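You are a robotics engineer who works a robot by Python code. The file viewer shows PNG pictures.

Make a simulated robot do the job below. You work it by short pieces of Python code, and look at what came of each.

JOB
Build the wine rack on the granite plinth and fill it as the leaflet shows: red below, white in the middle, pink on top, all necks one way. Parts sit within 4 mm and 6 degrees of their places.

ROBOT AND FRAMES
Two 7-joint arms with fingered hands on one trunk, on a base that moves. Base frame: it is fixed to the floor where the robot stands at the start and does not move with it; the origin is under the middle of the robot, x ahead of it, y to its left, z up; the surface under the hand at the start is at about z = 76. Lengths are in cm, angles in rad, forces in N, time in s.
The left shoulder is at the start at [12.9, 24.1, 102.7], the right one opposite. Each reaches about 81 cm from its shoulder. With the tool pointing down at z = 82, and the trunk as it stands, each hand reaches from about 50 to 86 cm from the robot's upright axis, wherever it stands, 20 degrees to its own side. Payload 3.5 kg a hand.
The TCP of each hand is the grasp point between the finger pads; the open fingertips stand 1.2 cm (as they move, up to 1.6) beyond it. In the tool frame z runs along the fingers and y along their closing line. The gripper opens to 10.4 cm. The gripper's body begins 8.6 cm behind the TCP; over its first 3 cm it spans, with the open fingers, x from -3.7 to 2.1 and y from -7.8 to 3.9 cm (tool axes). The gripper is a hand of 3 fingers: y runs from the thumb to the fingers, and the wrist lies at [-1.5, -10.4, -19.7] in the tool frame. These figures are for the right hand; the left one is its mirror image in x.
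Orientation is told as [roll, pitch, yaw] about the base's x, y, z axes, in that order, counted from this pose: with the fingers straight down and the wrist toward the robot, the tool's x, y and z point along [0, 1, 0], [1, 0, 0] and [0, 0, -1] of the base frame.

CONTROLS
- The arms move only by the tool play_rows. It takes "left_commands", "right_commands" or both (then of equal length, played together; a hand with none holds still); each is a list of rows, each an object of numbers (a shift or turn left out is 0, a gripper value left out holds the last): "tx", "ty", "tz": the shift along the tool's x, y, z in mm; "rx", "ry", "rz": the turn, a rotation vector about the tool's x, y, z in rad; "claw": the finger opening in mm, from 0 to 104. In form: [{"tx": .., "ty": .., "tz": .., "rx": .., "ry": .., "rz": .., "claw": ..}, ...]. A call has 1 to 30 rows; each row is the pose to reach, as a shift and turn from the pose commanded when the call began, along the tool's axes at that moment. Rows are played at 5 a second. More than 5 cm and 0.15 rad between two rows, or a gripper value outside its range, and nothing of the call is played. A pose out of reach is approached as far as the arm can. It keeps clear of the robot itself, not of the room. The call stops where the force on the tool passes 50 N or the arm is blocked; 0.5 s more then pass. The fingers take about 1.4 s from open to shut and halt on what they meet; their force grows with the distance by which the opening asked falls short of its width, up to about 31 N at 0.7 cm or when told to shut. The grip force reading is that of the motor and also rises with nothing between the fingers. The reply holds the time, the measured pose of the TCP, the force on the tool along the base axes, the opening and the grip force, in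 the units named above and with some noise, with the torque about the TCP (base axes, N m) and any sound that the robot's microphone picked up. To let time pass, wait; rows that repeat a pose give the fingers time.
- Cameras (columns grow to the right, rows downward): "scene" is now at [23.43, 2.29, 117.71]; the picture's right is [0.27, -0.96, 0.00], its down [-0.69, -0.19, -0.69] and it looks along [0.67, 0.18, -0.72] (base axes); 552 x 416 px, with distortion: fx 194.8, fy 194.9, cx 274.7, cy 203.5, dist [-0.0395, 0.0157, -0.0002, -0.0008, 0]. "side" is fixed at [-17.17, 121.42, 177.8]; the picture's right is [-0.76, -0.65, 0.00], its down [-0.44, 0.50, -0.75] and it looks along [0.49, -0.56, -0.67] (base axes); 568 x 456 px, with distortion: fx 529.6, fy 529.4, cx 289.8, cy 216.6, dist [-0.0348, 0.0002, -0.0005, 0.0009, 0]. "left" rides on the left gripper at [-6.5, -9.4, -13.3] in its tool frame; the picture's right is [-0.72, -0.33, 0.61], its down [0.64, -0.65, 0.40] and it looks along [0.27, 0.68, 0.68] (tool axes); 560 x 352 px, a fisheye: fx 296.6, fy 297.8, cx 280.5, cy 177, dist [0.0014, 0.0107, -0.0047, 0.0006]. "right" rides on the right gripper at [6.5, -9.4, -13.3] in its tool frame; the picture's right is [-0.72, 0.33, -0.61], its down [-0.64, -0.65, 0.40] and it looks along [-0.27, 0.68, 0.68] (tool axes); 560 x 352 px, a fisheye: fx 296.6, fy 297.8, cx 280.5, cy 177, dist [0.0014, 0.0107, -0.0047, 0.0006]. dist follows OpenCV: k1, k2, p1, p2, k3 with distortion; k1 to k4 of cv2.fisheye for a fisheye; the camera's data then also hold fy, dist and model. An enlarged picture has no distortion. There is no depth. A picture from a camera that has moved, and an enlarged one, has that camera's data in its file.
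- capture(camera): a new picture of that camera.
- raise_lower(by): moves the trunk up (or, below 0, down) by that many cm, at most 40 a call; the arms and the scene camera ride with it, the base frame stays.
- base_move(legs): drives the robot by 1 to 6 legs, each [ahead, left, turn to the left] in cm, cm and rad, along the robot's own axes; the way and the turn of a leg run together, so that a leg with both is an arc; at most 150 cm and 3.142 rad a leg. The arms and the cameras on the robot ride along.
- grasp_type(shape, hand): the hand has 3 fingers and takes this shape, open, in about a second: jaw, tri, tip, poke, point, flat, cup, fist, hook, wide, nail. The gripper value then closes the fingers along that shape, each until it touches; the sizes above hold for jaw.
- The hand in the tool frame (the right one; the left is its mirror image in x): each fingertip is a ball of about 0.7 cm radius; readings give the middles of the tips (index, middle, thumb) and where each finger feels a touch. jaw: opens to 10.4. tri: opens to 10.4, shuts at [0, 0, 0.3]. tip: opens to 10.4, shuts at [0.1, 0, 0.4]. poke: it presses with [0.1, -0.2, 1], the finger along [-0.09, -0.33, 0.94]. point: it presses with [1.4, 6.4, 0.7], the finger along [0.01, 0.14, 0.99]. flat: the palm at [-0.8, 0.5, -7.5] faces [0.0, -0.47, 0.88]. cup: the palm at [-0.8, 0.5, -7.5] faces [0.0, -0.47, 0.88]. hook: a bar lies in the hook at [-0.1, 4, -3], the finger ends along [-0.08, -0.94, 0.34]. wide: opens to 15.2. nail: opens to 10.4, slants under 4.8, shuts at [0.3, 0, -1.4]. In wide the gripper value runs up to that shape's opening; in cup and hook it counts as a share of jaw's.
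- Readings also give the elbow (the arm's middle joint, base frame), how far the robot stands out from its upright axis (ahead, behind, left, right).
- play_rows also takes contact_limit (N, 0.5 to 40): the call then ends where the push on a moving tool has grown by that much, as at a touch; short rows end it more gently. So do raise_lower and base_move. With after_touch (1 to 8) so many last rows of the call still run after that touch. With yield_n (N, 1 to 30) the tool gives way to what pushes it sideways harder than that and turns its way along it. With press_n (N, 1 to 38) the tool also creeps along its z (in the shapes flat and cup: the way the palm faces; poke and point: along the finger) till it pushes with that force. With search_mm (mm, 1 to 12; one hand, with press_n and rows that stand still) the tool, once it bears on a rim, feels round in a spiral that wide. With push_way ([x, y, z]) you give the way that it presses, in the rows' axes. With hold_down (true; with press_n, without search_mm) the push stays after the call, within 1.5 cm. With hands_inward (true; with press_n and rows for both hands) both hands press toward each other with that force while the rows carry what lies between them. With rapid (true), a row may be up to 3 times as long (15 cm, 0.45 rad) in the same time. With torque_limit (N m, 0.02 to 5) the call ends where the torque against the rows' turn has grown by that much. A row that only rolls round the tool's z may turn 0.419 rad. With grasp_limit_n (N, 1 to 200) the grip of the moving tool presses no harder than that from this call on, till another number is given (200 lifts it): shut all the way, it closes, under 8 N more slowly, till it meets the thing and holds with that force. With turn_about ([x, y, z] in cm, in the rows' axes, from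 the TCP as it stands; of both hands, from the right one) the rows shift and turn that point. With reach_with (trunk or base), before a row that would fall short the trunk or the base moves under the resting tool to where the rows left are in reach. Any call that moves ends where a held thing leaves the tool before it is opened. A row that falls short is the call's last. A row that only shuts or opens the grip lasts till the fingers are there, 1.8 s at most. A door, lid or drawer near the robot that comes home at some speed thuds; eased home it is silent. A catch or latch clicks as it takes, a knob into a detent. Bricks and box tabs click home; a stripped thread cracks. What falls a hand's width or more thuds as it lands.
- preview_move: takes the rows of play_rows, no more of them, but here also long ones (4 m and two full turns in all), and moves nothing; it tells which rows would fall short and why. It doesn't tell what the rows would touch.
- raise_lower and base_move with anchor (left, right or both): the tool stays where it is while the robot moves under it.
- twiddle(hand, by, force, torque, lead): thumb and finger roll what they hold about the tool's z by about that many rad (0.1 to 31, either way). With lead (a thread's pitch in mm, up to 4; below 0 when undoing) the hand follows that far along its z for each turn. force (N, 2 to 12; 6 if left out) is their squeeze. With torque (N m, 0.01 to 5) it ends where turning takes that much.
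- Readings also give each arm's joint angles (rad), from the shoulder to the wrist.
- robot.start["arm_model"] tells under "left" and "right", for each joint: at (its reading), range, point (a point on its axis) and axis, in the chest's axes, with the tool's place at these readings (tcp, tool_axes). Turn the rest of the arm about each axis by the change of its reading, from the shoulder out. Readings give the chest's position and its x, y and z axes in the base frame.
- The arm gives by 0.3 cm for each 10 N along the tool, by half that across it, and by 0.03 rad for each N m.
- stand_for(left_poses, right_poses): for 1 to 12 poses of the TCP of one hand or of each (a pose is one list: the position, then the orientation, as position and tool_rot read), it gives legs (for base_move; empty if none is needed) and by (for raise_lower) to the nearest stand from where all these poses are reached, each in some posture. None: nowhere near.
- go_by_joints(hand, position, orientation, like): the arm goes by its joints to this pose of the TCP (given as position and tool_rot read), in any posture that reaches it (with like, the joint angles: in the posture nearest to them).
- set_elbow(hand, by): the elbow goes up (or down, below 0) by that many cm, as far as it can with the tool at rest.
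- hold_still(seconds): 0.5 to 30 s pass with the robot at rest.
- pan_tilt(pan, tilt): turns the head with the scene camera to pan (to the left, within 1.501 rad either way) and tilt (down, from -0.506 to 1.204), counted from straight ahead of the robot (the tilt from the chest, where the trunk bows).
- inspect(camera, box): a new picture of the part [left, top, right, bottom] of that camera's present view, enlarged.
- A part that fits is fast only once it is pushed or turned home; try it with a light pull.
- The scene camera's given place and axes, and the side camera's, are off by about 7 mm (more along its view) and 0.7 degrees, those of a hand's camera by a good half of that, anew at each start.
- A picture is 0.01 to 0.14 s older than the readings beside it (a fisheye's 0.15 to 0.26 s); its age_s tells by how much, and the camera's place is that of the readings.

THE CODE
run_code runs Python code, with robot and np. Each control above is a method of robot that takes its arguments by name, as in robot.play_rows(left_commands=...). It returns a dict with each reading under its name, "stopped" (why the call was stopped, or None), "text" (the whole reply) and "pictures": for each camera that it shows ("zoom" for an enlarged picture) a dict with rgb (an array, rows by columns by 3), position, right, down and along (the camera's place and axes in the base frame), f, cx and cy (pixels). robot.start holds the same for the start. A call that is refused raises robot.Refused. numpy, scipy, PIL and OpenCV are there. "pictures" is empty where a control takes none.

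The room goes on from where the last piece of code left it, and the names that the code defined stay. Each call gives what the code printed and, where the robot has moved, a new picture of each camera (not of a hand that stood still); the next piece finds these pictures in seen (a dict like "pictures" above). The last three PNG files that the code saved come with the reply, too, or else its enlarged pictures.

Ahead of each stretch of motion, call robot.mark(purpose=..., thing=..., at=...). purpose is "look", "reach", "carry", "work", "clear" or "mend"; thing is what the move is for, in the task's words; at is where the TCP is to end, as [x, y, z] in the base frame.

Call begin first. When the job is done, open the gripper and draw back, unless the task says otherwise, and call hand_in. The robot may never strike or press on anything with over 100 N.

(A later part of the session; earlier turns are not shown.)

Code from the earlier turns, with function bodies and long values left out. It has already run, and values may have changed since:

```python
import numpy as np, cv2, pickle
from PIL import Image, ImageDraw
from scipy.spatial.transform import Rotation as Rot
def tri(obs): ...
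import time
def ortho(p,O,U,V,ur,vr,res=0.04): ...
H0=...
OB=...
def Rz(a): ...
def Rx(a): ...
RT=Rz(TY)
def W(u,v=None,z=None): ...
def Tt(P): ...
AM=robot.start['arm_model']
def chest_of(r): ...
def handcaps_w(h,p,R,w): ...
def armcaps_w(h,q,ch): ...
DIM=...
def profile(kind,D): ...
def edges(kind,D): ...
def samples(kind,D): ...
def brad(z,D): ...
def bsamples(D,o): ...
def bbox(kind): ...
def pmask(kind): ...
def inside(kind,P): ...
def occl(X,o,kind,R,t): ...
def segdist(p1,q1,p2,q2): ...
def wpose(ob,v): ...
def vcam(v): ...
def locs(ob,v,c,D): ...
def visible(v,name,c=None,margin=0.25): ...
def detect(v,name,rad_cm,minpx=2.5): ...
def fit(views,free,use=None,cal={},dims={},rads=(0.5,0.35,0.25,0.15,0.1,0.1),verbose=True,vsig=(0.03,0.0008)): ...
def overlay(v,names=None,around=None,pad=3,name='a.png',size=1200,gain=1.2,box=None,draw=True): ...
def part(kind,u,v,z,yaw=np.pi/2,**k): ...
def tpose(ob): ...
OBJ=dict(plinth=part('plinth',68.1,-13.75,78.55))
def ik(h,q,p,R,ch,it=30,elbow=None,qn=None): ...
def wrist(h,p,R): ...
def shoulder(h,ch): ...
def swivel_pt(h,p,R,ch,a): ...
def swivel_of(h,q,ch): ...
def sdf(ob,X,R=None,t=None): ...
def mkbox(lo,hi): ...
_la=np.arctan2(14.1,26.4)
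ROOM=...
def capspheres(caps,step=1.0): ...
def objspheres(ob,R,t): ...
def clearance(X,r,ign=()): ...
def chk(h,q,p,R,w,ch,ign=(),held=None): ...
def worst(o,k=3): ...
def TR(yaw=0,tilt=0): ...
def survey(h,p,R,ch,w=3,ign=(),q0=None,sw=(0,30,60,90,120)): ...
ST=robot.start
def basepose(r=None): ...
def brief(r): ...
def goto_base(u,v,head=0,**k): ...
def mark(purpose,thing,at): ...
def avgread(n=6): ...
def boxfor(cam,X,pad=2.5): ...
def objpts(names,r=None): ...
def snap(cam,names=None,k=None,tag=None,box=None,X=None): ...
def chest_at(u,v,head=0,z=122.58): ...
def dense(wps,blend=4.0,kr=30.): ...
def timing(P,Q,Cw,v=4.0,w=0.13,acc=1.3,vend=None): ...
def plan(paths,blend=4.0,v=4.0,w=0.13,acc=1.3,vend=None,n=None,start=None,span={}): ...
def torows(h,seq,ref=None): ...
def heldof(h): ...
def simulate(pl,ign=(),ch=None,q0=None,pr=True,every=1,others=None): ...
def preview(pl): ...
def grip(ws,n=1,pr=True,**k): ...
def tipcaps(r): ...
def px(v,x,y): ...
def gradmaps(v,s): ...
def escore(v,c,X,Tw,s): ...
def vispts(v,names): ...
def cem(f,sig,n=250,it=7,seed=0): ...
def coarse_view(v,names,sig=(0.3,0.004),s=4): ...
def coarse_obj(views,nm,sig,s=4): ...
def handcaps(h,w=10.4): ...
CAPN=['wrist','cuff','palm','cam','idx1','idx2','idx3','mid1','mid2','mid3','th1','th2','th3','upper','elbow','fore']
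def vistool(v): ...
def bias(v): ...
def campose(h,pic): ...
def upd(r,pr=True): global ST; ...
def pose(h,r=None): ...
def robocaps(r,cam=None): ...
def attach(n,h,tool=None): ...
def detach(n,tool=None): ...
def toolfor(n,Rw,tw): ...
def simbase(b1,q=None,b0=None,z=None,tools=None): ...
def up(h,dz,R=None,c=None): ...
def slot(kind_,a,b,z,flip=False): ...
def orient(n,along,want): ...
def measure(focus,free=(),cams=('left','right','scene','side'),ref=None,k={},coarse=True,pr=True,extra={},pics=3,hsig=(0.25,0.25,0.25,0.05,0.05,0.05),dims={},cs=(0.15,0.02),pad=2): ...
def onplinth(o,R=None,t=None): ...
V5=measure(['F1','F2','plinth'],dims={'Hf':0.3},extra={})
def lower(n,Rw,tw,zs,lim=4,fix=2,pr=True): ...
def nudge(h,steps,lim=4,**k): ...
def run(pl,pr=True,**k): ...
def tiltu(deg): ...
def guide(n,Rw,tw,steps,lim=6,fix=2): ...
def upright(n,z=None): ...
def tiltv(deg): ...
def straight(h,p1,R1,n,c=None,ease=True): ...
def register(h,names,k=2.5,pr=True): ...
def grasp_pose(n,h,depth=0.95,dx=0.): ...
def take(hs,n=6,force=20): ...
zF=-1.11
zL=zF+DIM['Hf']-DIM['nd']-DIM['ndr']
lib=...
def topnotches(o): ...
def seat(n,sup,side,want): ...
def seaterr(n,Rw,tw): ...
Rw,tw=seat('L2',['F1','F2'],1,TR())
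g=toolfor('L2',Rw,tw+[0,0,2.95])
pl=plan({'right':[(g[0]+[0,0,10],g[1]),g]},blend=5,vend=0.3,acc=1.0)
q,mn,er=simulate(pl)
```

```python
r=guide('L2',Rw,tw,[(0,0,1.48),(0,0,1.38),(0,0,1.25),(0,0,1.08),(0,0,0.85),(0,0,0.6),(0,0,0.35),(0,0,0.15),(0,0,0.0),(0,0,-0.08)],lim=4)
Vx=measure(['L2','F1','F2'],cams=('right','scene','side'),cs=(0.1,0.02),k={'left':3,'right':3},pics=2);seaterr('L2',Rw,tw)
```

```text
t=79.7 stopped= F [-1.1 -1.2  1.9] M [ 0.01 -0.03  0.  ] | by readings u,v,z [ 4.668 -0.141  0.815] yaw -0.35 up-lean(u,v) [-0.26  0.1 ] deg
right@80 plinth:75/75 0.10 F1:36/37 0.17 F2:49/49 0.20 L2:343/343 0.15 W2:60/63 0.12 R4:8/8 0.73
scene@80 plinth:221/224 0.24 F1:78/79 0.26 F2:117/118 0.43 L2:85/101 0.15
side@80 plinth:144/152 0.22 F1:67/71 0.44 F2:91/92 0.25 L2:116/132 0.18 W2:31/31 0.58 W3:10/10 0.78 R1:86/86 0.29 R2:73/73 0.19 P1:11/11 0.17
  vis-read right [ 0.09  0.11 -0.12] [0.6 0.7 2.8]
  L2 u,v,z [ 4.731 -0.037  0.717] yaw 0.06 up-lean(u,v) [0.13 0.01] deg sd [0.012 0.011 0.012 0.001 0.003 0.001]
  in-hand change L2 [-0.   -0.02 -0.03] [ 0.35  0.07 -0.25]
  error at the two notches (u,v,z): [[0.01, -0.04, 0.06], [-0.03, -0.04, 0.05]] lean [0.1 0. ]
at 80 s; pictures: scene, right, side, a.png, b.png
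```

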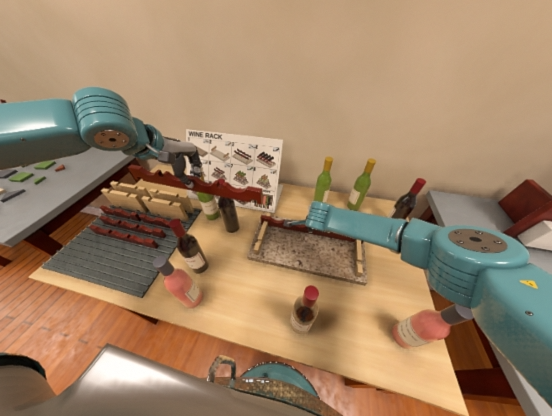

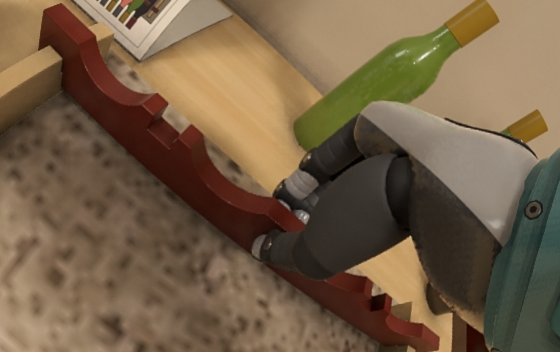

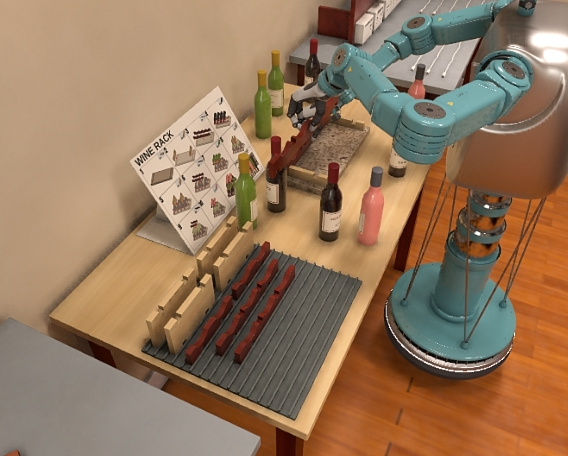

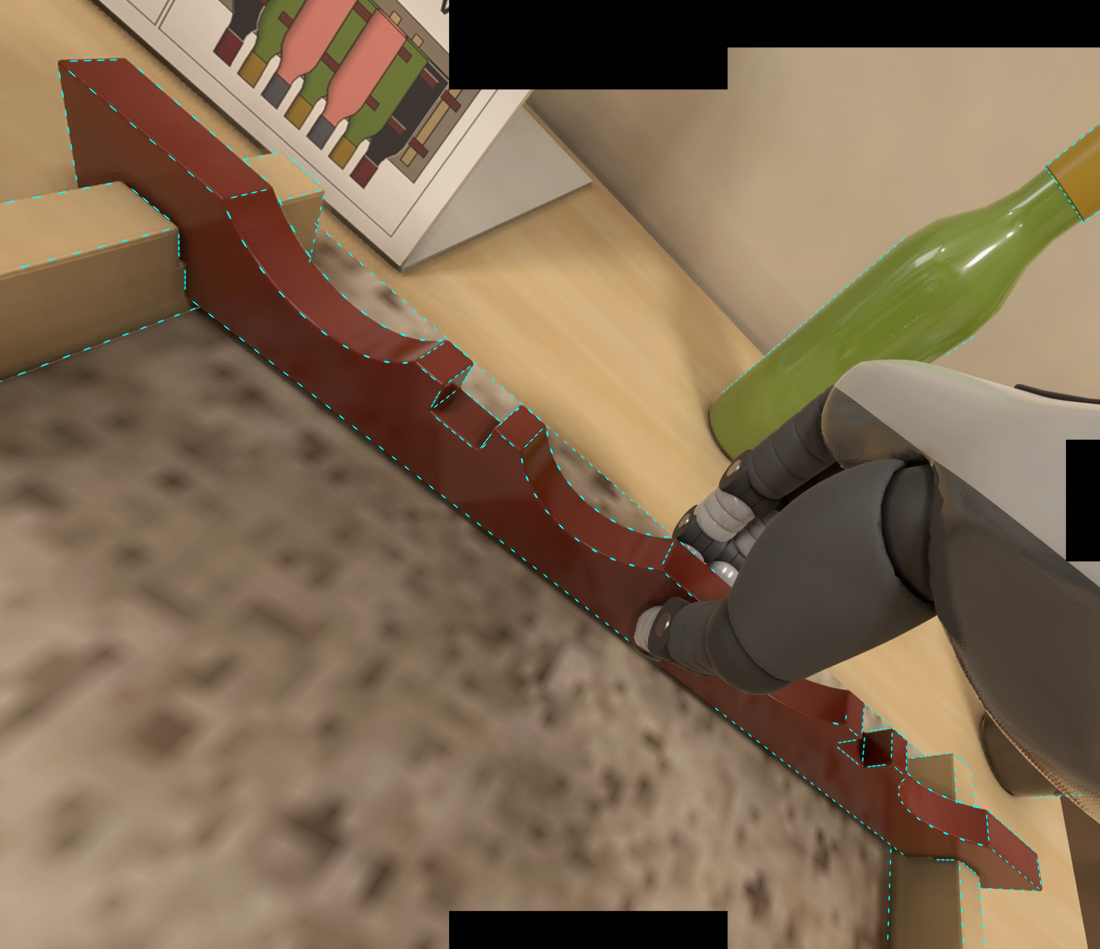

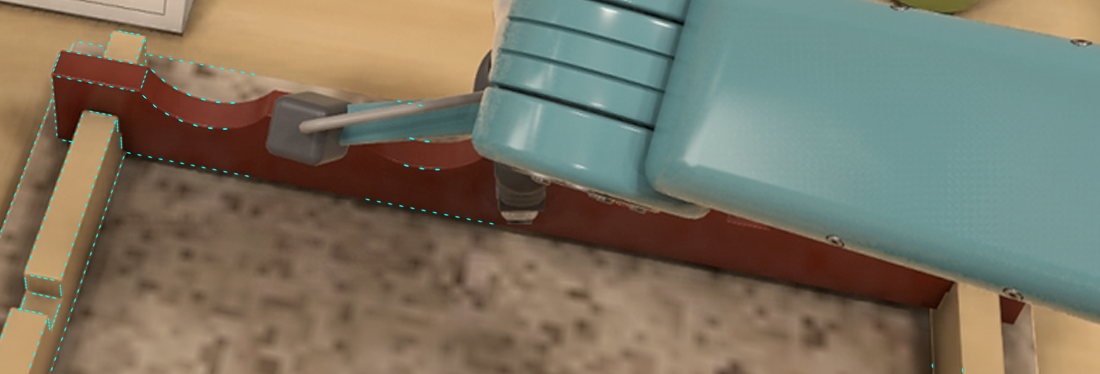

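```python
# leaflet: rectify the 'from above' panel
nL=np.array([np.sin(_la),0,np.cos(_la)]);A_=tri([(vcam(H0[c]),uv) for c,uv in OB['LBR']])[0];B_=tri([(vcam(H0[c]),uv) for c,uv in OB['LTR']])[0];C_=tri([(vcam(H0[c]),uv) for c,uv in OB['LTL']])[0]
eU=(B_-C_)/np.linalg.norm(B_-C_);eV=(A_-B_);eV-=eU*(eV@eU);eV/=np.linalg.norm(eV)
vv_=[v for v in V5 if v['cam']=='right'][0]
im1=ortho(vcam(vv_),A_,eU,eV,(-12.5,0),(-10,0),0.01);Image.fromarray(im1).save('a.png')
lib=r'''
def bgrasp(h,n,phi,th,hz=9.5,back=0.):
    o=OBJ[n];hh=W(np.cos(np.radians(phi)),np.sin(np.radians(phi)),0);u=np.array([0,0,1.]);t=np.radians(th)
    z=np.cos(t)*hh-np.sin(t)*u;x=(np.sin(t)*hh+np.cos(t)*u)*(1 if h=='right' else -1);R=np.c_[x,np.cross(z,x),z]
    return o['t']+[0,0,hz]-R@np.array([-0.1 if h=='right' else 0.1,-0.03,0.4])-back*z,R
def bplace(h,v,z,th,hz=9.5,roll=0.,ub=6.9):
    A=OBJ['plinth']['R']@Rz(-np.pi/2);t=np.radians(th);ax=np.array([-1.,0,0]);hh=np.array([0,0,-1.])
    zz=np.cos(t)*hh-np.sin(t)*ax;x=(np.sin(t)*hh+np.cos(t)*ax)*(1 if h=='right' else -1);R=A@Rx(np.radians(roll)*(1 if h=='right' else -1))@np.c_[x,np.cross(zz,x),zz]
    return OBJ['plinth']['t']+A@np.array([ub-hz,v,z])-R@np.array([-0.1 if h=='right' else 0.1,-0.03,0.4]),R
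def survey2(h,p,R,ch,w,ign,sws=(40,70,100,130),seeds=None):
    out=[]
    for a in sws:
        best=None
        for q0 in seeds or ([1.2,0.2,-1.5,1.2,0.8,-1.0,1.5],[1.2,0.2,-1.5,1.2,-0.5,-1.0,-0.5],[1.2,0.2,-1.5,1.2,1.8,-0.6,-1.5]):
            q,e=ik(h,q0,p,R,ch,40,elbow=swivel_pt(h,p,R,ch,np.radians(a)));q,e=ik(h,q,p,R,ch,20)
            if e<0.1 and q[5]<0: best=q;break
        if best is None: out.append('--');continue
        o=chk(h,best,p,R,w,ch,ign);k=min(o,key=o.get);out.append('%d:%s-%s %.1f q567 %s'%(np.degrees(swivel_of(h,best,ch)),*k,o[k],best[4:].round(1)))
    return 'd%.1f '%np.linalg.norm(wrist(h,p,R)-shoulder(h,ch))+' | '.join(out)
'''
open('lib18.py','w').write(lib); exec(lib)
ch=chest_of(ST)
for h,n,phis in(('right','R3',(30,60,90,120)),('right','R4',(0,20,40,60)),('left','R2',(0,-20,-40,30)),('left','R1',(0,-20,20))):
    for th in(30,):
        for phi in phis: print(h,n,th,phi,survey2(h,*bgrasp(h,n,phi,th),ch,8,[n]+(['R2'] if n=='R1' else []),sws=(60,95,125)))
for h,v in(('right',-12.77),('right',-4.26),('left',4.26),('left',12.77)): print(h,v,survey2(h,*bplace(h,v,6.23,30),ch,6.5,['R3','R2','R1','R4'],sws=(60,95,125)))
```

```text
right R3 30 30 d37.3 26:mid3-table 8.0 q567 [-0.9 -2.   2.9] | 26:mid3-table 8.0 q567 [-0.9 -2.   2.9] | 26:mid3-table 8.0 q567 [-0.9 -2.   2.9]
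right R3 30 60 d32.4 56:elbow-P2 6.3 q567 [-0.8 -1.6  3. ] | 56:elbow-P2 6.3 q567 [-0.8 -1.6  3. ] | 56:elbow-P2 6.3 q567 [-0.8 -1.6  3. ]
right R3 30 90 d32.8 60:mid3-table 8.0 q567 [-0.6 -0.4  2.3] | 93:fore-P2 5.9 q567 [-0.9 -0.8  3. ] | 93:fore-P2 5.9 q567 [-0.9 -0.8  3. ]
right R3 30 120 d38.0 60:fore-P2 0.9 q567 [ 1.6 -0.5  0.1] | 92:fore-P2 -0.9 q567 [ 2.8 -0.1 -0.8] | 92:fore-P2 -1.0 q567 [ 2.9 -0.1 -0.9]
right R4 30 0 d56.9 60:elbow-P2 -2.4 q567 [-0.4 -1.   3. ] | 63:elbow-P2 -2.1 q567 [-0.4 -1.   3. ] | 63:elbow-P2 -2.1 q567 [-0.4 -1.   3. ]
right R4 30 20 d54.9 60:elbow-P2 -1.6 q567 [-0.4 -0.6  2.8] | 80:elbow-P2 0.5 q567 [-0.3 -0.7  3. ] | 80:elbow-P2 0.5 q567 [-0.3 -0.7  3. ]
right R4 30 40 d56.0 59:elbow-P2 1.7 q567 [-0.1 -0.1  2.2] | 78:elbow-P2 3.4 q567 [-0.5 -0.2  3. ] | 78:elbow-P2 3.4 q567 [-0.5 -0.2  3. ]
right R4 30 60 d59.8 -- | -- | --
left R2 30 0 d32.8 59:palm-P1 -4.8 q567 [-0.8 -1.5  3. ] | 60:palm-P1 -4.8 q567 [-0.8 -1.5  3. ] | 60:palm-P1 -4.8 q567 [-0.8 -1.5  3. ]
left R2 30 -20 d32.6 59:cuff-P1 -2.6 q567 [-0.8 -0.7  2.6] | 86:cuff-P1 -2.6 q567 [-0.8 -1.   3. ] | 86:cuff-P1 -2.6 q567 [-0.8 -1.   3. ]
left R2 30 -40 d34.9 60:cam-P1 -0.1 q567 [ 0.4 -0.2  1.3] | 95:cam-P1 -0.1 q567 [-0.9 -0.5  3. ] | 95:cam-P1 -0.1 q567 [-0.9 -0.5  3. ]
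left R2 30 30 d37.5 31:palm-P1 -2.1 q567 [-0.8 -2.   3. ] | 31:palm-P1 -2.1 q567 [-0.8 -2.   3. ] | 31:palm-P1 -2.1 q567 [-0.8 -2.   3. ]
left R1 30 0 d44.1 60:fore-P1 -5.3 q567 [-0.5 -1.5  3. ] | 63:fore-P1 -5.1 q567 [-0.4 -1.5  3. ] | 63:fore-P1 -5.1 q567 [-0.4 -1.5  3. ]
left R1 30 -20 d42.2 60:fore-P1 -4.8 q567 [-0.5 -1.   2.7] | 79:fore-P1 -3.1 q567 [-0.4 -1.1  3. ] | 78:fore-P1 -3.1 q567 [-0.4 -1.1  3. ]
left R1 30 20 d48.4 46:elbow-P1 -3.6 q567 [-0.5 -1.8  3. ] | 46:elbow-P1 -3.6 q567 [-0.5 -1.8  3. ] | 46:elbow-P1 -3.6 q567 [-0.5 -1.8  3. ]
right -12.77 d43.4 59:fore-P2 -1.9 q567 [ 1.1 -0.8 -1.1] | 94:th3-F1 2.2 q567 [ 1.2 -0.4 -0.8] | 122:th3-F1 2.2 q567 [ 0.2 -0.1  0.6]
right -4.26 d44.3 59:elbow-P2 -2.9 q567 [ 0.9 -0.8 -0.8] | 94:fore-P2 4.4 q567 [ 0.9 -0.4 -0.3] | 124:idx3-plinth 5.1 q567 [ 0.  -0.2  0.9]
left 4.26 d44.0 59:elbow-P1 -2.2 q567 [ 0.9 -0.8 -0.8] | 94:idx3-plinth 5.1 q567 [ 0.8 -0.4 -0.3] | 124:idx3-plinth 5.1 q567 [ 0.  -0.2  0.9]
left 12.77 d43.0 59:elbow-P1 -1.2 q567 [ 1.1 -0.8 -1.1] | 94:th3-F2 2.2 q567 [ 1.2 -0.4 -0.7] | 123:th3-F2 2.2 q567 [ 0.  -0.1  0.7]
at 80 s; pictures: a.png
```

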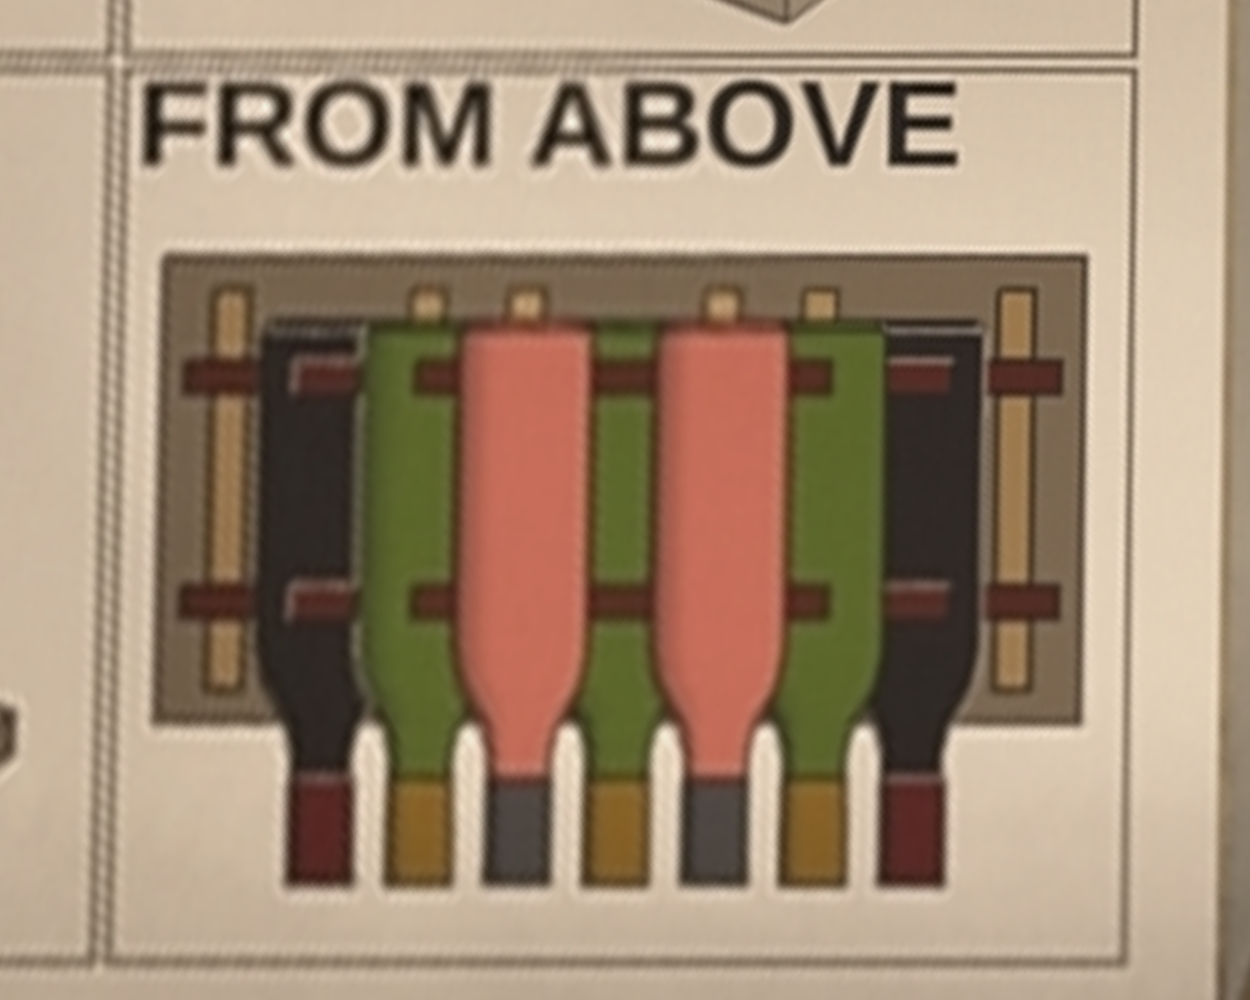

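```python
lib=r'''
def evalpath(h,seq,q,ch,ign=(),held=None,step=2,tight={},w_held=5.8):
    rg=np.array(AM[h]['range']);mn={};er=0;Q=[np.array(q)];near={n:o for n,o in {**OBJ,**ROOM}.items() if n not in ign and not o.get('hand')}
    XS=[];RS=[];LB=[];bd=99
    for i,(p,R,c) in enumerate(seq):
        q,e=ik(h,q,p,R,ch,12);er=max(er,e);Q.append(q)
        if er>1.5: return dict(ok=False,err=er,q=q,clr=-9,who='ik@%d'%i,dq=9,rows=len(seq),mg=0)
        if i%step==0 or i==len(seq)-1:
            X,r,idx=capspheres(handcaps_w(h,p,R,w_held if held is not None else c)+armcaps_w(h,q,ch),1.5);lb=idx.copy()
            if held is not None:
                X2,r2=objspheres(held,R@held['R'],p+R@held['t']);X=np.vstack([X,X2]);r=np.r_[r,r2];lb=np.r_[lb,np.full(len(r2),len(CAPN))]
            Pc=(X-ch[0])@ch[1];dd=np.maximum(np.array([-11,-16,-36])-Pc,Pc-np.array([13.5,16,6]));m=lb!=CAPN.index('upper')
            bd=min(bd,(np.linalg.norm(np.maximum(dd,0),axis=1)-r)[m].min(),(np.linalg.norm(Pc-[2,0,19],axis=1)-r-12)[m].min())
            XS.append(X);RS.append(r);LB.append(np.c_[lb,np.full(len(r),i)])
    X=np.vstack(XS);r=np.concatenate(RS);LB=np.vstack(LB);best=(bd,'body');N=len(seq)
    for n,o in near.items():
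        d=sdf(o,X)-r
        if n in tight: d=d+tight[n](LB[:,0],LB[:,1]/max(1,N-1))
        i=d.argmin()
        if d[i]<best[0]: best=(d[i],'%s-%s@%d/%d'%((CAPN+['load'])[LB[i,0]],n,LB[i,1],N))
    Q=np.array(Q);return dict(ok=er<0.15,err=er,q=q,clr=best[0],who=best[1],dq=np.abs(np.diff(Q,axis=0)).max(),rows=len(seq),mg=np.minimum(Q[-1]-rg[:,0],rg[:,1]-Q[-1]).min(),sw=np.degrees(swivel_of(h,q,ch)))
def slerp(Ra,Rb,s): return Ra@Rot.from_rotvec(s*Rot.from_matrix(Ra.T@Rb).as_rotvec()).as_matrix()
def pickpath(h,n,x,start,rise=7):
    g=bgrasp(h,n,x['phi'],x['th']);pre=bgrasp(h,n,x['phi'],x['th'],back=8);near=bgrasp(h,n,x['phi'],x['th'],back=0)
    p0,Ra,c0=start;a=p0+[0,0,rise];via=(a+pre[0])/2+W(np.array(x['v1']))
    wp=([(a,Ra,c0)] if rise else [])+[(via,slerp(Ra,g[1],x['s1']),8.0),(pre[0],g[1],8.0)]
    return wp,g
def carrypath(h,g,pl,x):
    a=g[0]+[0,0,x['lift']];b=pl[0]+[0,0,x['over']];Rm=slerp(g[1],pl[1],x['s2'])
    Rm=RT@Rot.from_rotvec(x['r2']).as_matrix()@RT.T@Rm
    return [(a,g[1]),((a+b)/2+W(np.array(x['v2'])),Rm),(b,pl[1]),(pl[0]+[0,0,1.6],pl[1])]
def trial(h,n,x,start,q0,ch,slotv,slotz,rise=7,ign0=(),ign1=(),stage=2):
    wp,g=pickpath(h,n,x,start,rise);s1=plan({h:wp},start={h:start},blend=6)[h];s2=plan({h:[g]},start={h:s1[-1]},v=3)[h]
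    fing=lambda lb,f:np.where((lb>=4)&(lb<=12),1.8,0)
    e1=evalpath(h,s1+s2,q0,ch,ign0,tight={n:lambda lb,f:np.where(f>0.75,2.5,0),**{k:fing for k in OBJ if k!=n}})
    if not e1['ok'] or e1['clr']<0.5 or stage==1: return e1,None
    o=OBJ[n];held=dict(kind='bottle',R=g[1].T@o['R'],t=g[1].T@(o['t']-g[0]));pl=bplace(h,slotv,slotz,x['th'],roll=x['roll'],ub=7.1)
    s3=plan({h:carrypath(h,g,pl,x)+[pl]},start={h:(g[0],g[1],0)},blend=5,v=3.5)[h];L=len(CAPN)
    endf=lambda lb,f:np.where(((lb==L)|((lb>=4)&(lb<=12)))&(f>0.8),3.,0)
    T={k:endf for k in OBJ if (OBJ[k]['kind']!='bottle' or abs(OBJ[k]['R'][2,2])<0.5)};T['table']=lambda lb,f:np.where((lb==L)&(f<0.2),4.,0)
    e2=evalpath(h,s3,e1['q'],ch,tuple(ign1)+(n,),held,tight=T)
    return e1,e2
def score(e1,e2,cap=4.):
    s=0
    for e in(e1,e2):
        if e is None: s-=14;continue
        s+=min(e['clr'],cap)*1.0+min(e['clr']-2,0)*1.5-4*max(0,e['err']-0.05)-0.06*e['rows']-8*max(0,e['dq']-0.22)+2*min(e['mg'],0.25)
    return s
def search(h,n,x0,start,q0,ch,slotv,slotz,it=120,seed=0,rise=7,fixed=(),tmax=100,**k):
    rs=np.random.RandomState(seed);x=dict(phi=0,th=28,v1=[0,0,6.],s1=0.6,lift=5.,over=8.,s2=0.5,v2=[0,0,6.],r2=[0,0,0.],roll=0.);x.update(x0)
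    sg=dict(phi=8,th=3,v1=3.5,s1=0.15,lift=2.5,over=2.,s2=0.1,v2=3.,r2=0.2,roll=3);lim=dict(th=(15,36),s1=(0.1,1),lift=(3,22),over=(5,18),s2=(0.2,0.8),roll=(x['roll']-6,x['roll']+3))
    E=trial(h,n,x,start,q0,ch,slotv,slotz,rise,**k);b=score(*E);t0=time.time()
    for i in range(it):
        if time.time()-t0>tmax: break
        y=dict(x);first=E[1] is None or (E[0]['clr']<min(4,E[1]['clr']) and rs.rand()<0.7) or rs.rand()<0.25
        ks=[q for q in(['phi','th','v1','s1'] if first else ['lift','over','s2','v2','r2','roll','phi']) if q not in fixed]
        for key in rs.choice(ks,rs.randint(1,3),replace=False):
            y[key]=np.array(y[key],float)+rs.randn(*np.shape(y[key]))*sg[key]*rs.choice([0.5,1,2])
            if key in lim: y[key]=np.clip(y[key],*lim[key])
        F=trial(h,n,y,start,q0,ch,slotv,slotz,rise,**k);s=score(*F)
        if s>b: x,E,b=y,F,s
    print(n,h,'score %.1f'%b,{k:np.round(v,2).tolist() for k,v in x.items()})
    for e in E:
        if e: print('   ',{k:(np.round(v,2).tolist() if not isinstance(v,str) else v) for k,v in e.items()})
    return x,E
'''
open('lib19.py','w').write(lib); exec(lib)
detach('L2');upright('L2')
_L1=OBJ['L1'];OBJ['L1']=dict(OBJ['L2']);OBJ['L1']['t']=OBJ['L2']['t']-W(9.6,0,0)
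t=time.time();start=pose('right')+(2.4,)
xR3,E3=search('right','R3',dict(phi=85,v1=[0,-8,8],roll=0),start,ST['right_joint angles'],chest_of(ST),-4.26,6.23,it=150,ign0=['L2'])
OBJ['L1']=_L1
print(time.time()-t)
```

```text
R3 right score 3.8 {'phi': 95.84, 'th': 23.89, 'v1': [-6.16, -2.73, 8.48], 's1': 0.49, 'lift': 4.36, 'over': 8.28, 's2': 0.49, 'v2': [-0.45, -2.49, 15.19], 'r2': [-0.21, -0.42, 0.04], 'roll': 3.0}
Traceback (most recent call last):
  File "code52", line 72, in <module>
    xR3,E3=search('right','R3',dict(phi=85,v1=[0,-8,8],roll=0),start,ST['right_joint angles'],chest_of(ST),-4.26,6.23,it=150,ign0=['L2'])
           ~~~~~~^^^^^^^^^^^^^^^^^^^^^^^^^^^^^^^^^^^^^^^^^^^^^^^^^^^^^^^^^^^^^^^^^^^^^^^^^^^^^^^^^^^^^^^^^^^^^^^^^^^^^^^^^^^^^^^^^^^^^^^^
numpy._core._exceptions._UFuncOutputCastingError: Cannot cast ufunc 'multiply' output from dtype('float64') to dtype('bool') with casting rule 'same_kind'
at 80 s; pictures: none, as the robot has not moved
```

```python
src=open('lib19.py').read().replace("if not isinstance(v,str) else v)","if not isinstance(v,(str,bool,np.bool_)) else v)");open('lib19.py','w').write(src);exec(src)
t=time.time()
xR3,E3=search('right','R3',{'phi': 95.84, 'th': 23.89, 'v1': [-6.16, -2.73, 8.48], 's1': 0.49, 'lift': 4.36, 'over': 8.28, 's2': 0.49, 'v2': [-0.45, -2.49, 15.19], 'r2': [-0.21, -0.42, 0.04], 'roll': 0.0},start,ST['right_joint angles'],chest_of(ST),-4.26,6.23,it=150,ign0=['L2'])
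OBJ['L1']=_L1
print(time.time()-t)
Rw,tw=seat('L1',['F1','F2'],-1,TR());g=toolfor('L1',Rw,tw+[0,0,2.95])
wp,gb=pickpath('right','R3',xR3,start)
st0={'right':start}
pl=plan({'right':wp,'left':[(W(62,-6,106),g[1]),(g[0]+[0,0,11],g[1]),g]},blend=6,vend=0.3,start=st0,span={'right':(0,0.85),'left':(0.3,1)})
q,mn,er=simulate(pl,ign=['L2'])
```

```text
R3 right score 4.3 {'phi': 96.84, 'th': 25.13, 'v1': [-9.9, -4.62, 8.07], 's1': 0.49, 'lift': 5.0, 'over': 5.56, 's2': 0.45, 'v2': [0.02, -3.01, 16.36], 'r2': [-0.21, -0.42, 0.04], 'roll': 3.0}
    {'ok': np.True_, 'err': 0.01, 'q': [0.35, 0.87, -1.31, 2.05, -0.82, -0.23, 2.66], 'clr': 3.41, 'who': 'wrist-P2@12/21', 'dq': 0.29, 'rows': 21, 'mg': 0.34, 'sw': 71.36}
    {'ok': np.True_, 'err': 0.0, 'q': [1.67, 0.36, -2.34, 1.54, -0.02, -0.06, 1.04], 'clr': 2.97, 'who': 'load-L1@20/21', 'dq': 0.18, 'rows': 21, 'mg': 0.23, 'sw': 125.38}
8.300378322601318
rows 28 | l.load-F1 0.7@27, l.load-F2 0.7@27, r.th3-plinth 2.9@0, r.wrist-P2 3.3@17, l.load-plinth 3.6@27, l.wrist-R3 4.2@27, r.th3-R3 4.4@16, r.idx3-R3 4.8@23, r-body 5.0@17
   right ikerr 0.10 end [ 0.16  1.08 -0.99  2.15 -0.86 -0.03  2.76] sw 87 margin [1.31 0.44 0.72 0.   2.   0.88 0.24] maxstep 0.21
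   left ikerr 0.01 end [ 1.49  0.16 -2.02  1.6   0.63 -1.19  1.87] sw 102 margin [0.94 0.56 0.55 0.29 1.69 0.65 1.14] maxstep 0.14
at 80 s; pictures: none, as the robot has not moved
```

```python
src=open('lib19.py').read().replace("mg=np.minimum(Q[-1]-rg[:,0],rg[:,1]-Q[-1]).min(),","mg=np.minimum(Q[-1]-rg[:,0],rg[:,1]-Q[-1]).min(),mgp=np.minimum(Q-rg[:,0],rg[:,1]-Q).min(),").replace("rows=len(seq),mg=0)","rows=len(seq),mg=0,mgp=0)").replace("+2*min(e['mg'],0.25)","+2*min(e['mg'],0.25)+6*min(e['mgp'],0.15)").replace("max(0,e['dq']-0.22)","max(0,e['dq']-0.18)").replace("back=8)","back=7)")
open('lib19.py','w').write(src);exec(src)
OBJ['L1']=dict(OBJ['L2']);OBJ['L1']['t']=OBJ['L2']['t']-W(9.6,0,0)
try:
    RS=[search('right','R3',dict(phi=ph,v1=[0,0,8],roll=0,v2=[0,-3,14.]),start,ST['right_joint angles'],chest_of(ST),-4.26,6.23,it=350,ign0=['L2'],seed=sd_) for sd_,ph in enumerate((80,95,105))]
finally: OBJ['L1']=_L1
xR3,E3=max(RS,key=lambda r:score(*r[1]))
wp,gb=pickpath('right','R3',xR3,start)
pl=plan({'right':wp,'left':[(W(62,-6,106),g[1]),(g[0]+[0,0,11],g[1]),g]},blend=6,vend=0.3,start=st0,span={'right':(0,0.85),'left':(0.3,1)})
q,mn,er=simulate(pl,ign=['L2'])
```

```text
R3 right score 4.8 {'phi': 94.57, 'th': 25.61, 'v1': [-1.24, 1.7, 16.31], 's1': 0.91, 'lift': 3.0, 'over': 5.0, 's2': 0.65, 'v2': [-1.81, 4.68, 14.73], 'r2': [0.11, -0.15, 0.14], 'roll': 3.0}
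    {'ok': np.True_, 'err': 0.01, 'q': [0.15, 0.82, -1.08, 2.07, -0.42, -0.2, 2.16], 'clr': 2.22, 'who': 'th3-R3@14/23', 'dq': 0.22, 'rows': 23, 'mg': 0.44, 'mgp': 0.21, 'sw': 60.45}
    {'ok': np.True_, 'err': 0.01, 'q': [1.66, 0.37, -2.33, 1.55, 0.02, -0.07, 0.99], 'clr': 2.75, 'who': 'body', 'dq': 0.15, 'rows': 21, 'mg': 0.24, 'mgp': 0.2, 'sw': 124.75}
R3 right score 6.0 {'phi': 97.88, 'th': 31.75, 'v1': [-2.73, -4.07, 10.12], 's1': 0.48, 'lift': 3.31, 'over': 6.38, 's2': 0.59, 'v2': [-1.79, 2.54, 9.1], 'r2': [0.03, 0.0, -0.05], 'roll': 1.16}
    {'ok': np.True_, 'err': 0.01, 'q': [0.47, 0.89, -1.41, 2.13, -0.48, -0.36, 2.31], 'clr': 3.24, 'who': 'body', 'dq': 0.26, 'rows': 19, 'mg': 0.39, 'mgp': 0.14, 'sw': 73.24}
    {'ok': np.True_, 'err': 0.01, 'q': [1.63, 0.4, -2.29, 1.62, 0.0, -0.22, 0.88], 'clr': 2.97, 'who': 'load-L1@19/20', 'dq': 0.16, 'rows': 20, 'mg': 0.28, 'mgp': 0.2, 'sw': 121.2}
R3 right score 6.2 {'phi': 100.02, 'th': 36.0, 'v1': [-1.78, -1.55, 17.21], 's1': 0.75, 'lift': 3.0, 'over': 5.0, 's2': 0.5, 'v2': [0.0, -3.0, 14.0], 'r2': [0.0, 0.0, 0.0], 'roll': 3.0}
    {'ok': np.True_, 'err': 0.01, 'q': [0.5, 0.88, -1.41, 2.16, -0.24, -0.41, 2.05], 'clr': 3.21, 'who': 'th3-R3@14/21', 'dq': 0.21, 'rows': 21, 'mg': 0.36, 'mgp': 0.13, 'sw': 72.28}
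    {'ok': np.True_, 'err': 0.01, 'q': [1.47, 0.5, -2.09, 1.65, 0.1, -0.28, 0.56], 'clr': 2.97, 'who': 'load-L1@19/20', 'dq': 0.16, 'rows': 20, 'mg': 0.48, 'mgp': 0.16, 'sw': 108.83}
rows 28 | l.load-F1 0.7@27, l.load-F2 0.7@27, r.th3-R3 2.8@19, r.th3-plinth 2.9@0, r.wrist-P2 3.0@19, r.idx3-R3 3.4@23, l.load-plinth 3.6@27, l-r 4.0@27, l.wrist-R3 4.2@27
   right ikerr 0.01 end [ 0.6   1.12 -1.41  2.28 -0.13 -0.31  2.06] sw 89 margin [1.45 0.44 0.72 0.13 2.   0.93 0.94] maxstep 0.19
   left ikerr 0.01 end [ 1.49  0.16 -2.02  1.6   0.63 -1.19  1.87] sw 102 margin [0.94 0.56 0.55 0.29 1.69 0.65 1.14] maxstep 0.14
at 80 s; pictures: none, as the robot has not moved
```

```python
xR3=dict(xR3,th=33)
mark('clear','far long rail',up('right',7)[0])
grip({'right':2.4},pr=False)
wp,gb=pickpath('right','R3',xR3,pose('right')+(2.4,))
pl=plan({'right':wp,'left':[(W(62,-6,106),g[1]),(g[0]+[0,0,11],g[1]),g]},blend=6,vend=0.3,span={'right':(0,0.85),'left':(0.3,1)})
q,mn,er=simulate(pl,ign=['L2'])
if min(d for d,i in mn.values())>0.4 and max(er.values())<0.2:
    mark('carry','near long rail',g[0]-[0,0,2.95]);r=run(pl)
    Vx=measure(['L1','F1','F2'],cams=('left','scene','side'),cs=(0.2,0.03),k={'left':3,'right':3},pics=2);seaterr('L1',Rw,tw)
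```

```text
rows 28 | l.load-F1 0.7@27, l.load-F2 0.7@27, r.wrist-P2 2.1@18, r.th3-plinth 2.7@0, r.th3-R3 3.0@18, r.idx3-R3 3.6@23, l.load-plinth 3.6@27, l.wrist-R3 4.2@27, l-r 4.4@27
   right ikerr 0.01 end [ 0.49  1.11 -1.31  2.24 -0.15 -0.22  2.07] sw 89 margin [1.46 0.44 0.72 0.15 2.01 0.94 0.93] maxstep 0.20
   left ikerr 0.01 end [ 1.49  0.16 -2.02  1.6   0.63 -1.19  1.87] sw 102 margin [0.94 0.56 0.55 0.29 1.69 0.64 1.14] maxstep 0.14
t=87.2 stopped=None base [ 14.088 -13.572  -0.006] chest [ 17.2   -13.822 124.1  ]
  left [ 63.24 -14.21  84.79] [-1.1 -1.   0.4] w 0.85 gf 20.3 F [ 0.2 -0.7 -0.5] sw 102 el [ 49.  12. 117.] [ 1.48  0.16 -2.01  1.6   0.62 -1.19  1.86]
  right [ 43.87 -21.19  89.86] [57.   0.   9.9] w 8.28 gf 0.1 F [ 0.3 -0.6 -0.5] sw 88 el [ 26. -64. 110.] [ 0.48  1.11 -1.3   2.24 -0.13 -0.23  2.05]
   miss right [-0.08  0.17  0.17] [-1.   0.7 -2.1]
   miss left [0.14 0.03 0.1 ] [-1.1 -3.   1.1]
left@87 plinth:170/175 0.12 F1:88/93 0.21 F2:65/66 0.28 L1:383/383 0.14 L2:219/219 0.11 W1:10/10 0.31 W2:114/121 0.24 W3:37/40 0.42 R1:21/21 0.55 R4:14/20 0.19
scene@87 plinth:192/195 0.34 F1:98/100 0.26 F2:43/44 0.21 L1:95/97 0.19 L2:135/136 0.18
side@87 plinth:215/219 0.17 F1:62/64 0.32 F2:71/72 0.23 L1:251/254 0.12 L2:316/327 0.23 W2:33/33 0.55 W3:12/12 0.49 R1:97/97 0.21 R2:72/73 0.30 P1:10/10 0.19
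  vis-read left [ 0.01 -0.01 -0.11] [-1.5 -0.1  0.7]
  L1 u,v,z [-4.723 -0.033  3.596] yaw 0.74 up-lean(u,v) [-0.15  1.18] deg sd [0.01  0.009 0.013 0.001 0.003 0.001]
  in-hand change L1 [-0.03 -0.01  0.  ] [ 0.03 -1.02 -0.65]
  error at the two notches (u,v,z): [[0.37, -0.01, 3.29], [-0.07, -0.02, 2.58]] lean [-0.1  1.2]
at 87 s; pictures: scene, right, left, side, a.png, b.png
```

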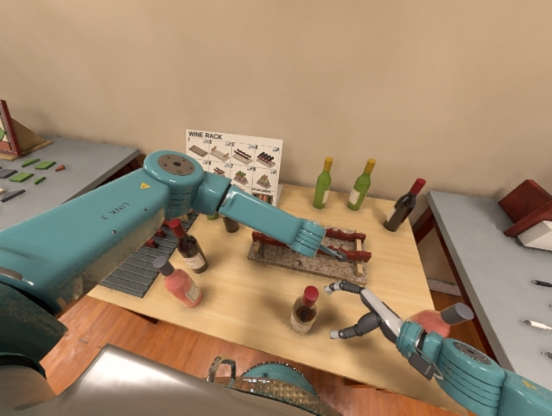

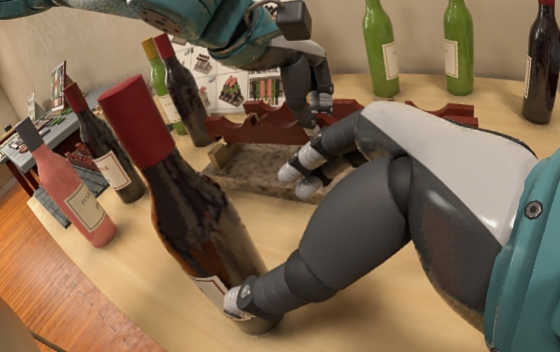

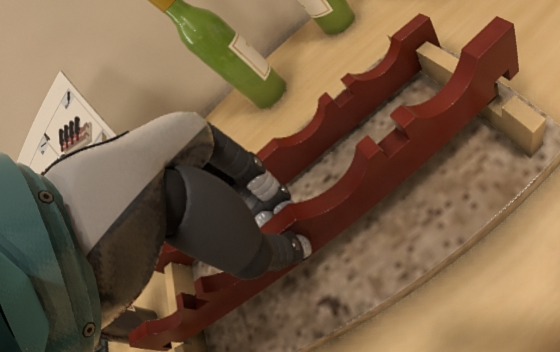

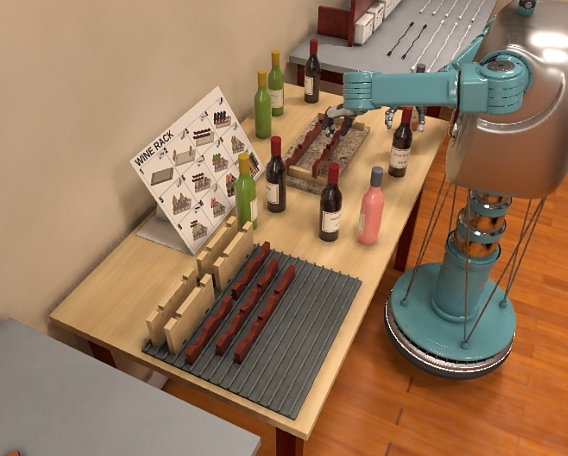

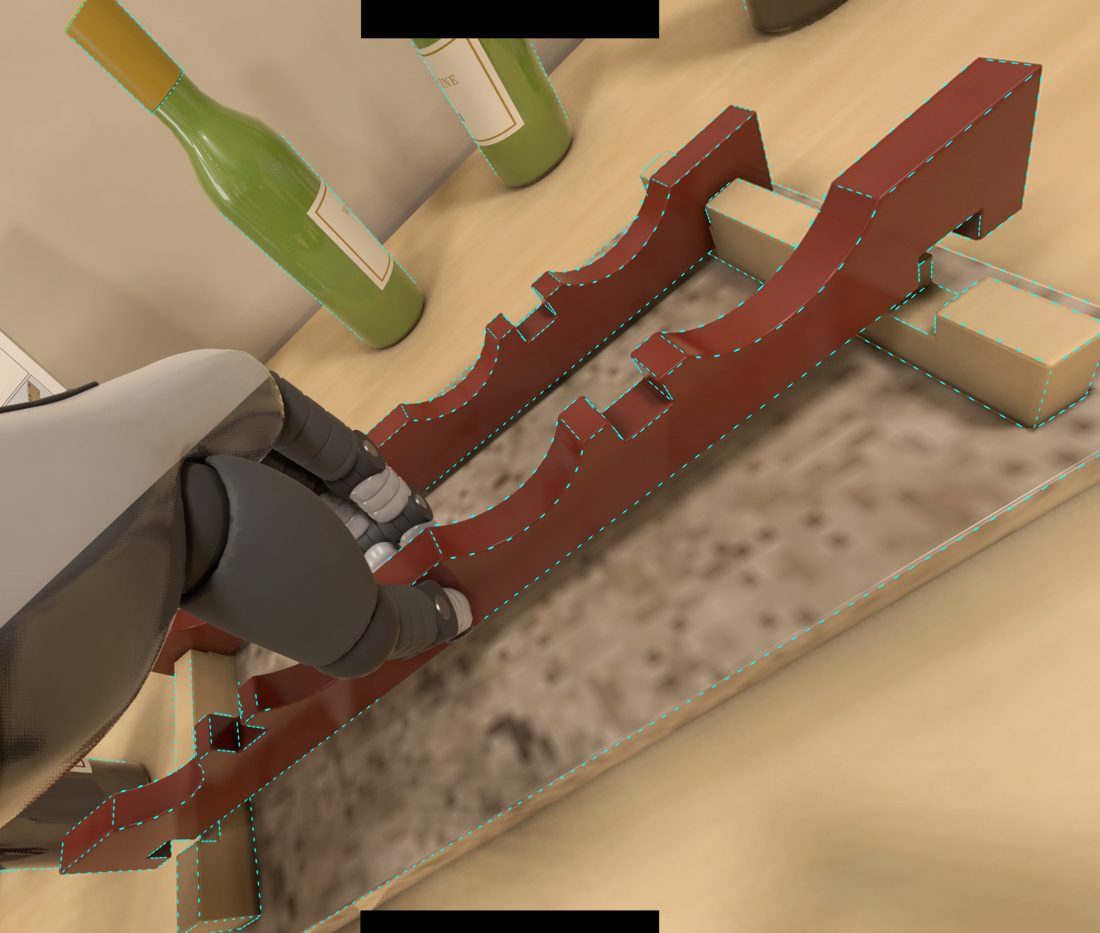

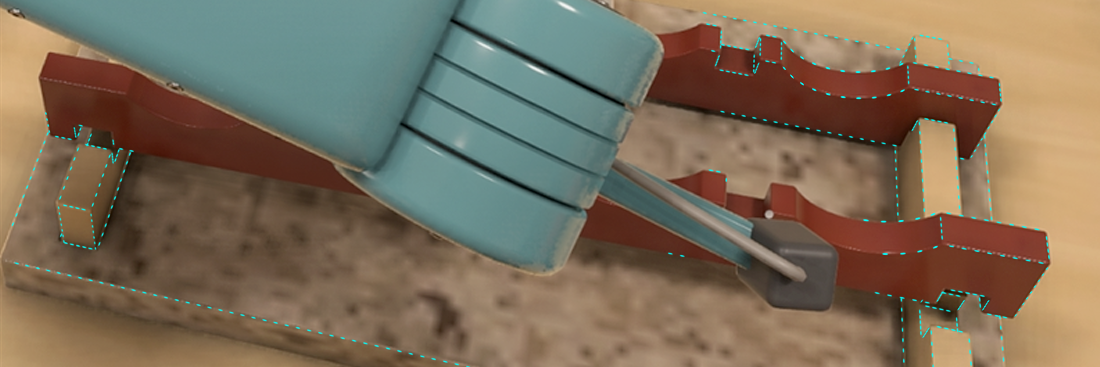

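```python
r=guide('L1',Rw,tw,[(0,0,2.88),(0,0,2.75),(0,0,2.55),(0,0,2.3),(0,0,2.0),(0,0,1.75),(0,0,1.55),(0,0,1.45)],lim=3)
Vx=measure(['L1','F1','F2'],cams=('left','scene','side'),cs=(0.05,0.008),k={'left':3,'right':3},pics=1);seaterr('L1',Rw,tw)
```

```text
t=89.3 stopped= F [-0.2  0.1 -1.1] M [-0.01  0.01  0.  ] | by readings u,v,z [-5.047 -0.043  2.18 ] yaw 0.33 up-lean(u,v) [ 0.23 -0.1 ] deg
left@89 plinth:163/164 0.15 F1:75/79 0.24 F2:51/51 0.23 L1:370/371 0.15 L2:219/220 0.08 W1:6/7 0.43 W2:103/110 0.19 W3:30/30 0.50 R1:15/15 0.26 R4:8/10 0.47
scene@89 plinth:186/191 0.34 F1:86/88 0.24 F2:27/27 0.44 L1:84/84 0.19 L2:141/143 0.19
side@89 plinth:208/212 0.22 F1:42/44 0.33 F2:57/57 0.18 L1:244/246 0.17 L2:341/350 0.20 W2:29/29 0.48 W3:8/8 0.64 R1:97/97 0.26 R2:73/73 0.25 P1:10/10 0.12
  vis-read left [0.04 0.02 0.02] [-0.3 -1.6 -0.9]
  L1 u,v,z [-5.    -0.021  2.196] yaw 0.32 up-lean(u,v) [ 0.2  -0.07] deg sd [0.01  0.009 0.012 0.001 0.003 0.001]
  in-hand change L1 [ 0.   -0.    0.01] [ 0.06 -0.02 -0.04]
  error at the two notches (u,v,z): [[-0.03, -0.01, 1.51], [-0.22, -0.01, 1.56]] lean [ 0.2 -0.1]
at 89 s; pictures: scene, left, side, a.png
```

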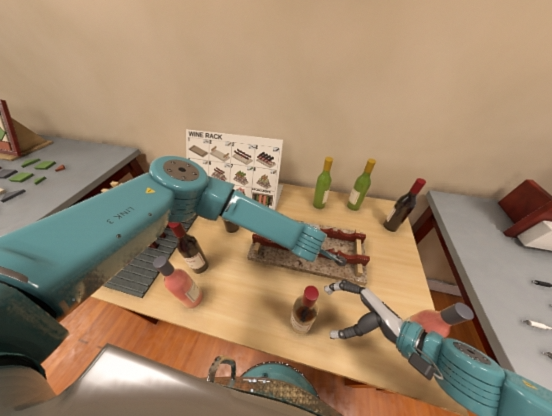

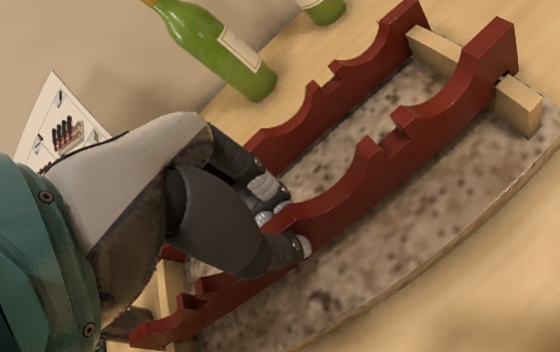

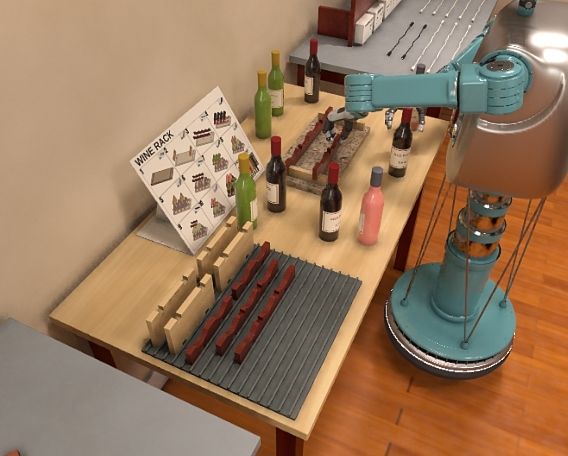

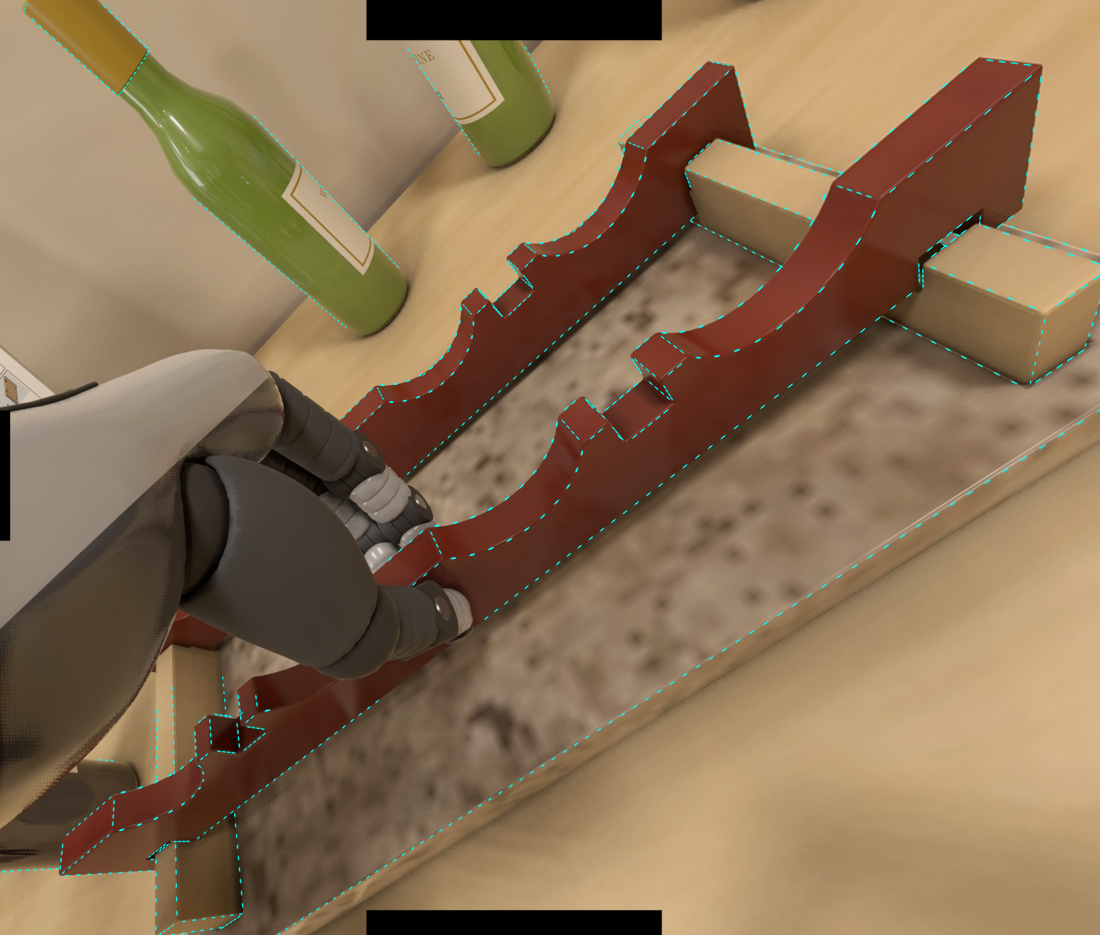

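```python
r=guide('L1',Rw,tw,[(-0.02,0,1.48),(-0.02,0,1.38),(-0.02,0,1.25),(-0.02,0,1.08),(-0.02,0,0.85),(-0.02,0,0.6),(-0.02,0,0.35),(-0.02,0,0.15),(-0.02,0,0.0),(-0.02,0,-0.05)],lim=4)
Vx=measure(['L1','F1','F2'],cams=('left','scene','side'),cs=(0.1,0.02),k={'left':3,'right':3},pics=1);seaterr('L1',Rw,tw)
```

```text
t=91.5 stopped=stopped in row 9 (left hand): the force on the tool changed  F [ 0.5 -0.6 -1.2] M [-0.01 -0.01 -0.01] | by readings u,v,z [-4.902 -0.061  1.298] yaw -0.21 up-lean(u,v) [ 0.13 -0.07] deg
left@92 plinth:151/151 0.16 F1:76/81 0.21 F2:52/52 0.24 L1:351/351 0.19 L2:216/216 0.09 W1:4/4 0.31 W2:100/103 0.18 W3:26/26 0.41 R1:12/13 0.13 R4:8/8 0.45
scene@92 plinth:182/183 0.35 F1:87/89 0.27 F2:24/24 0.28 L1:71/71 0.22 L2:149/150 0.18
side@92 plinth:208/212 0.20 F1:31/33 0.42 F2:62/64 0.17 L1:226/236 0.37 L2:347/356 0.17 W2:26/27 0.48 W3:6/6 0.81 R1:97/97 0.23 R2:73/73 0.25 P1:10/10 0.08
  vis-read left [ 0.08  0.03 -0.13] [0.1 1.4 0.6]
  L1 u,v,z [-4.846 -0.035  1.189] yaw 0.20 up-lean(u,v) [ 0.18 -0.47] deg sd [0.011 0.009 0.013 0.001 0.003 0.001]
  in-hand change L1 [-0.   -0.02 -0.02] [-0.03  0.41 -0.37]
  error at the two notches (u,v,z): [[0.09, -0.02, 0.39], [-0.03, -0.02, 0.67]] lean [ 0.2 -0.5]
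at 92 s; pictures: scene, left, side, a.png
```

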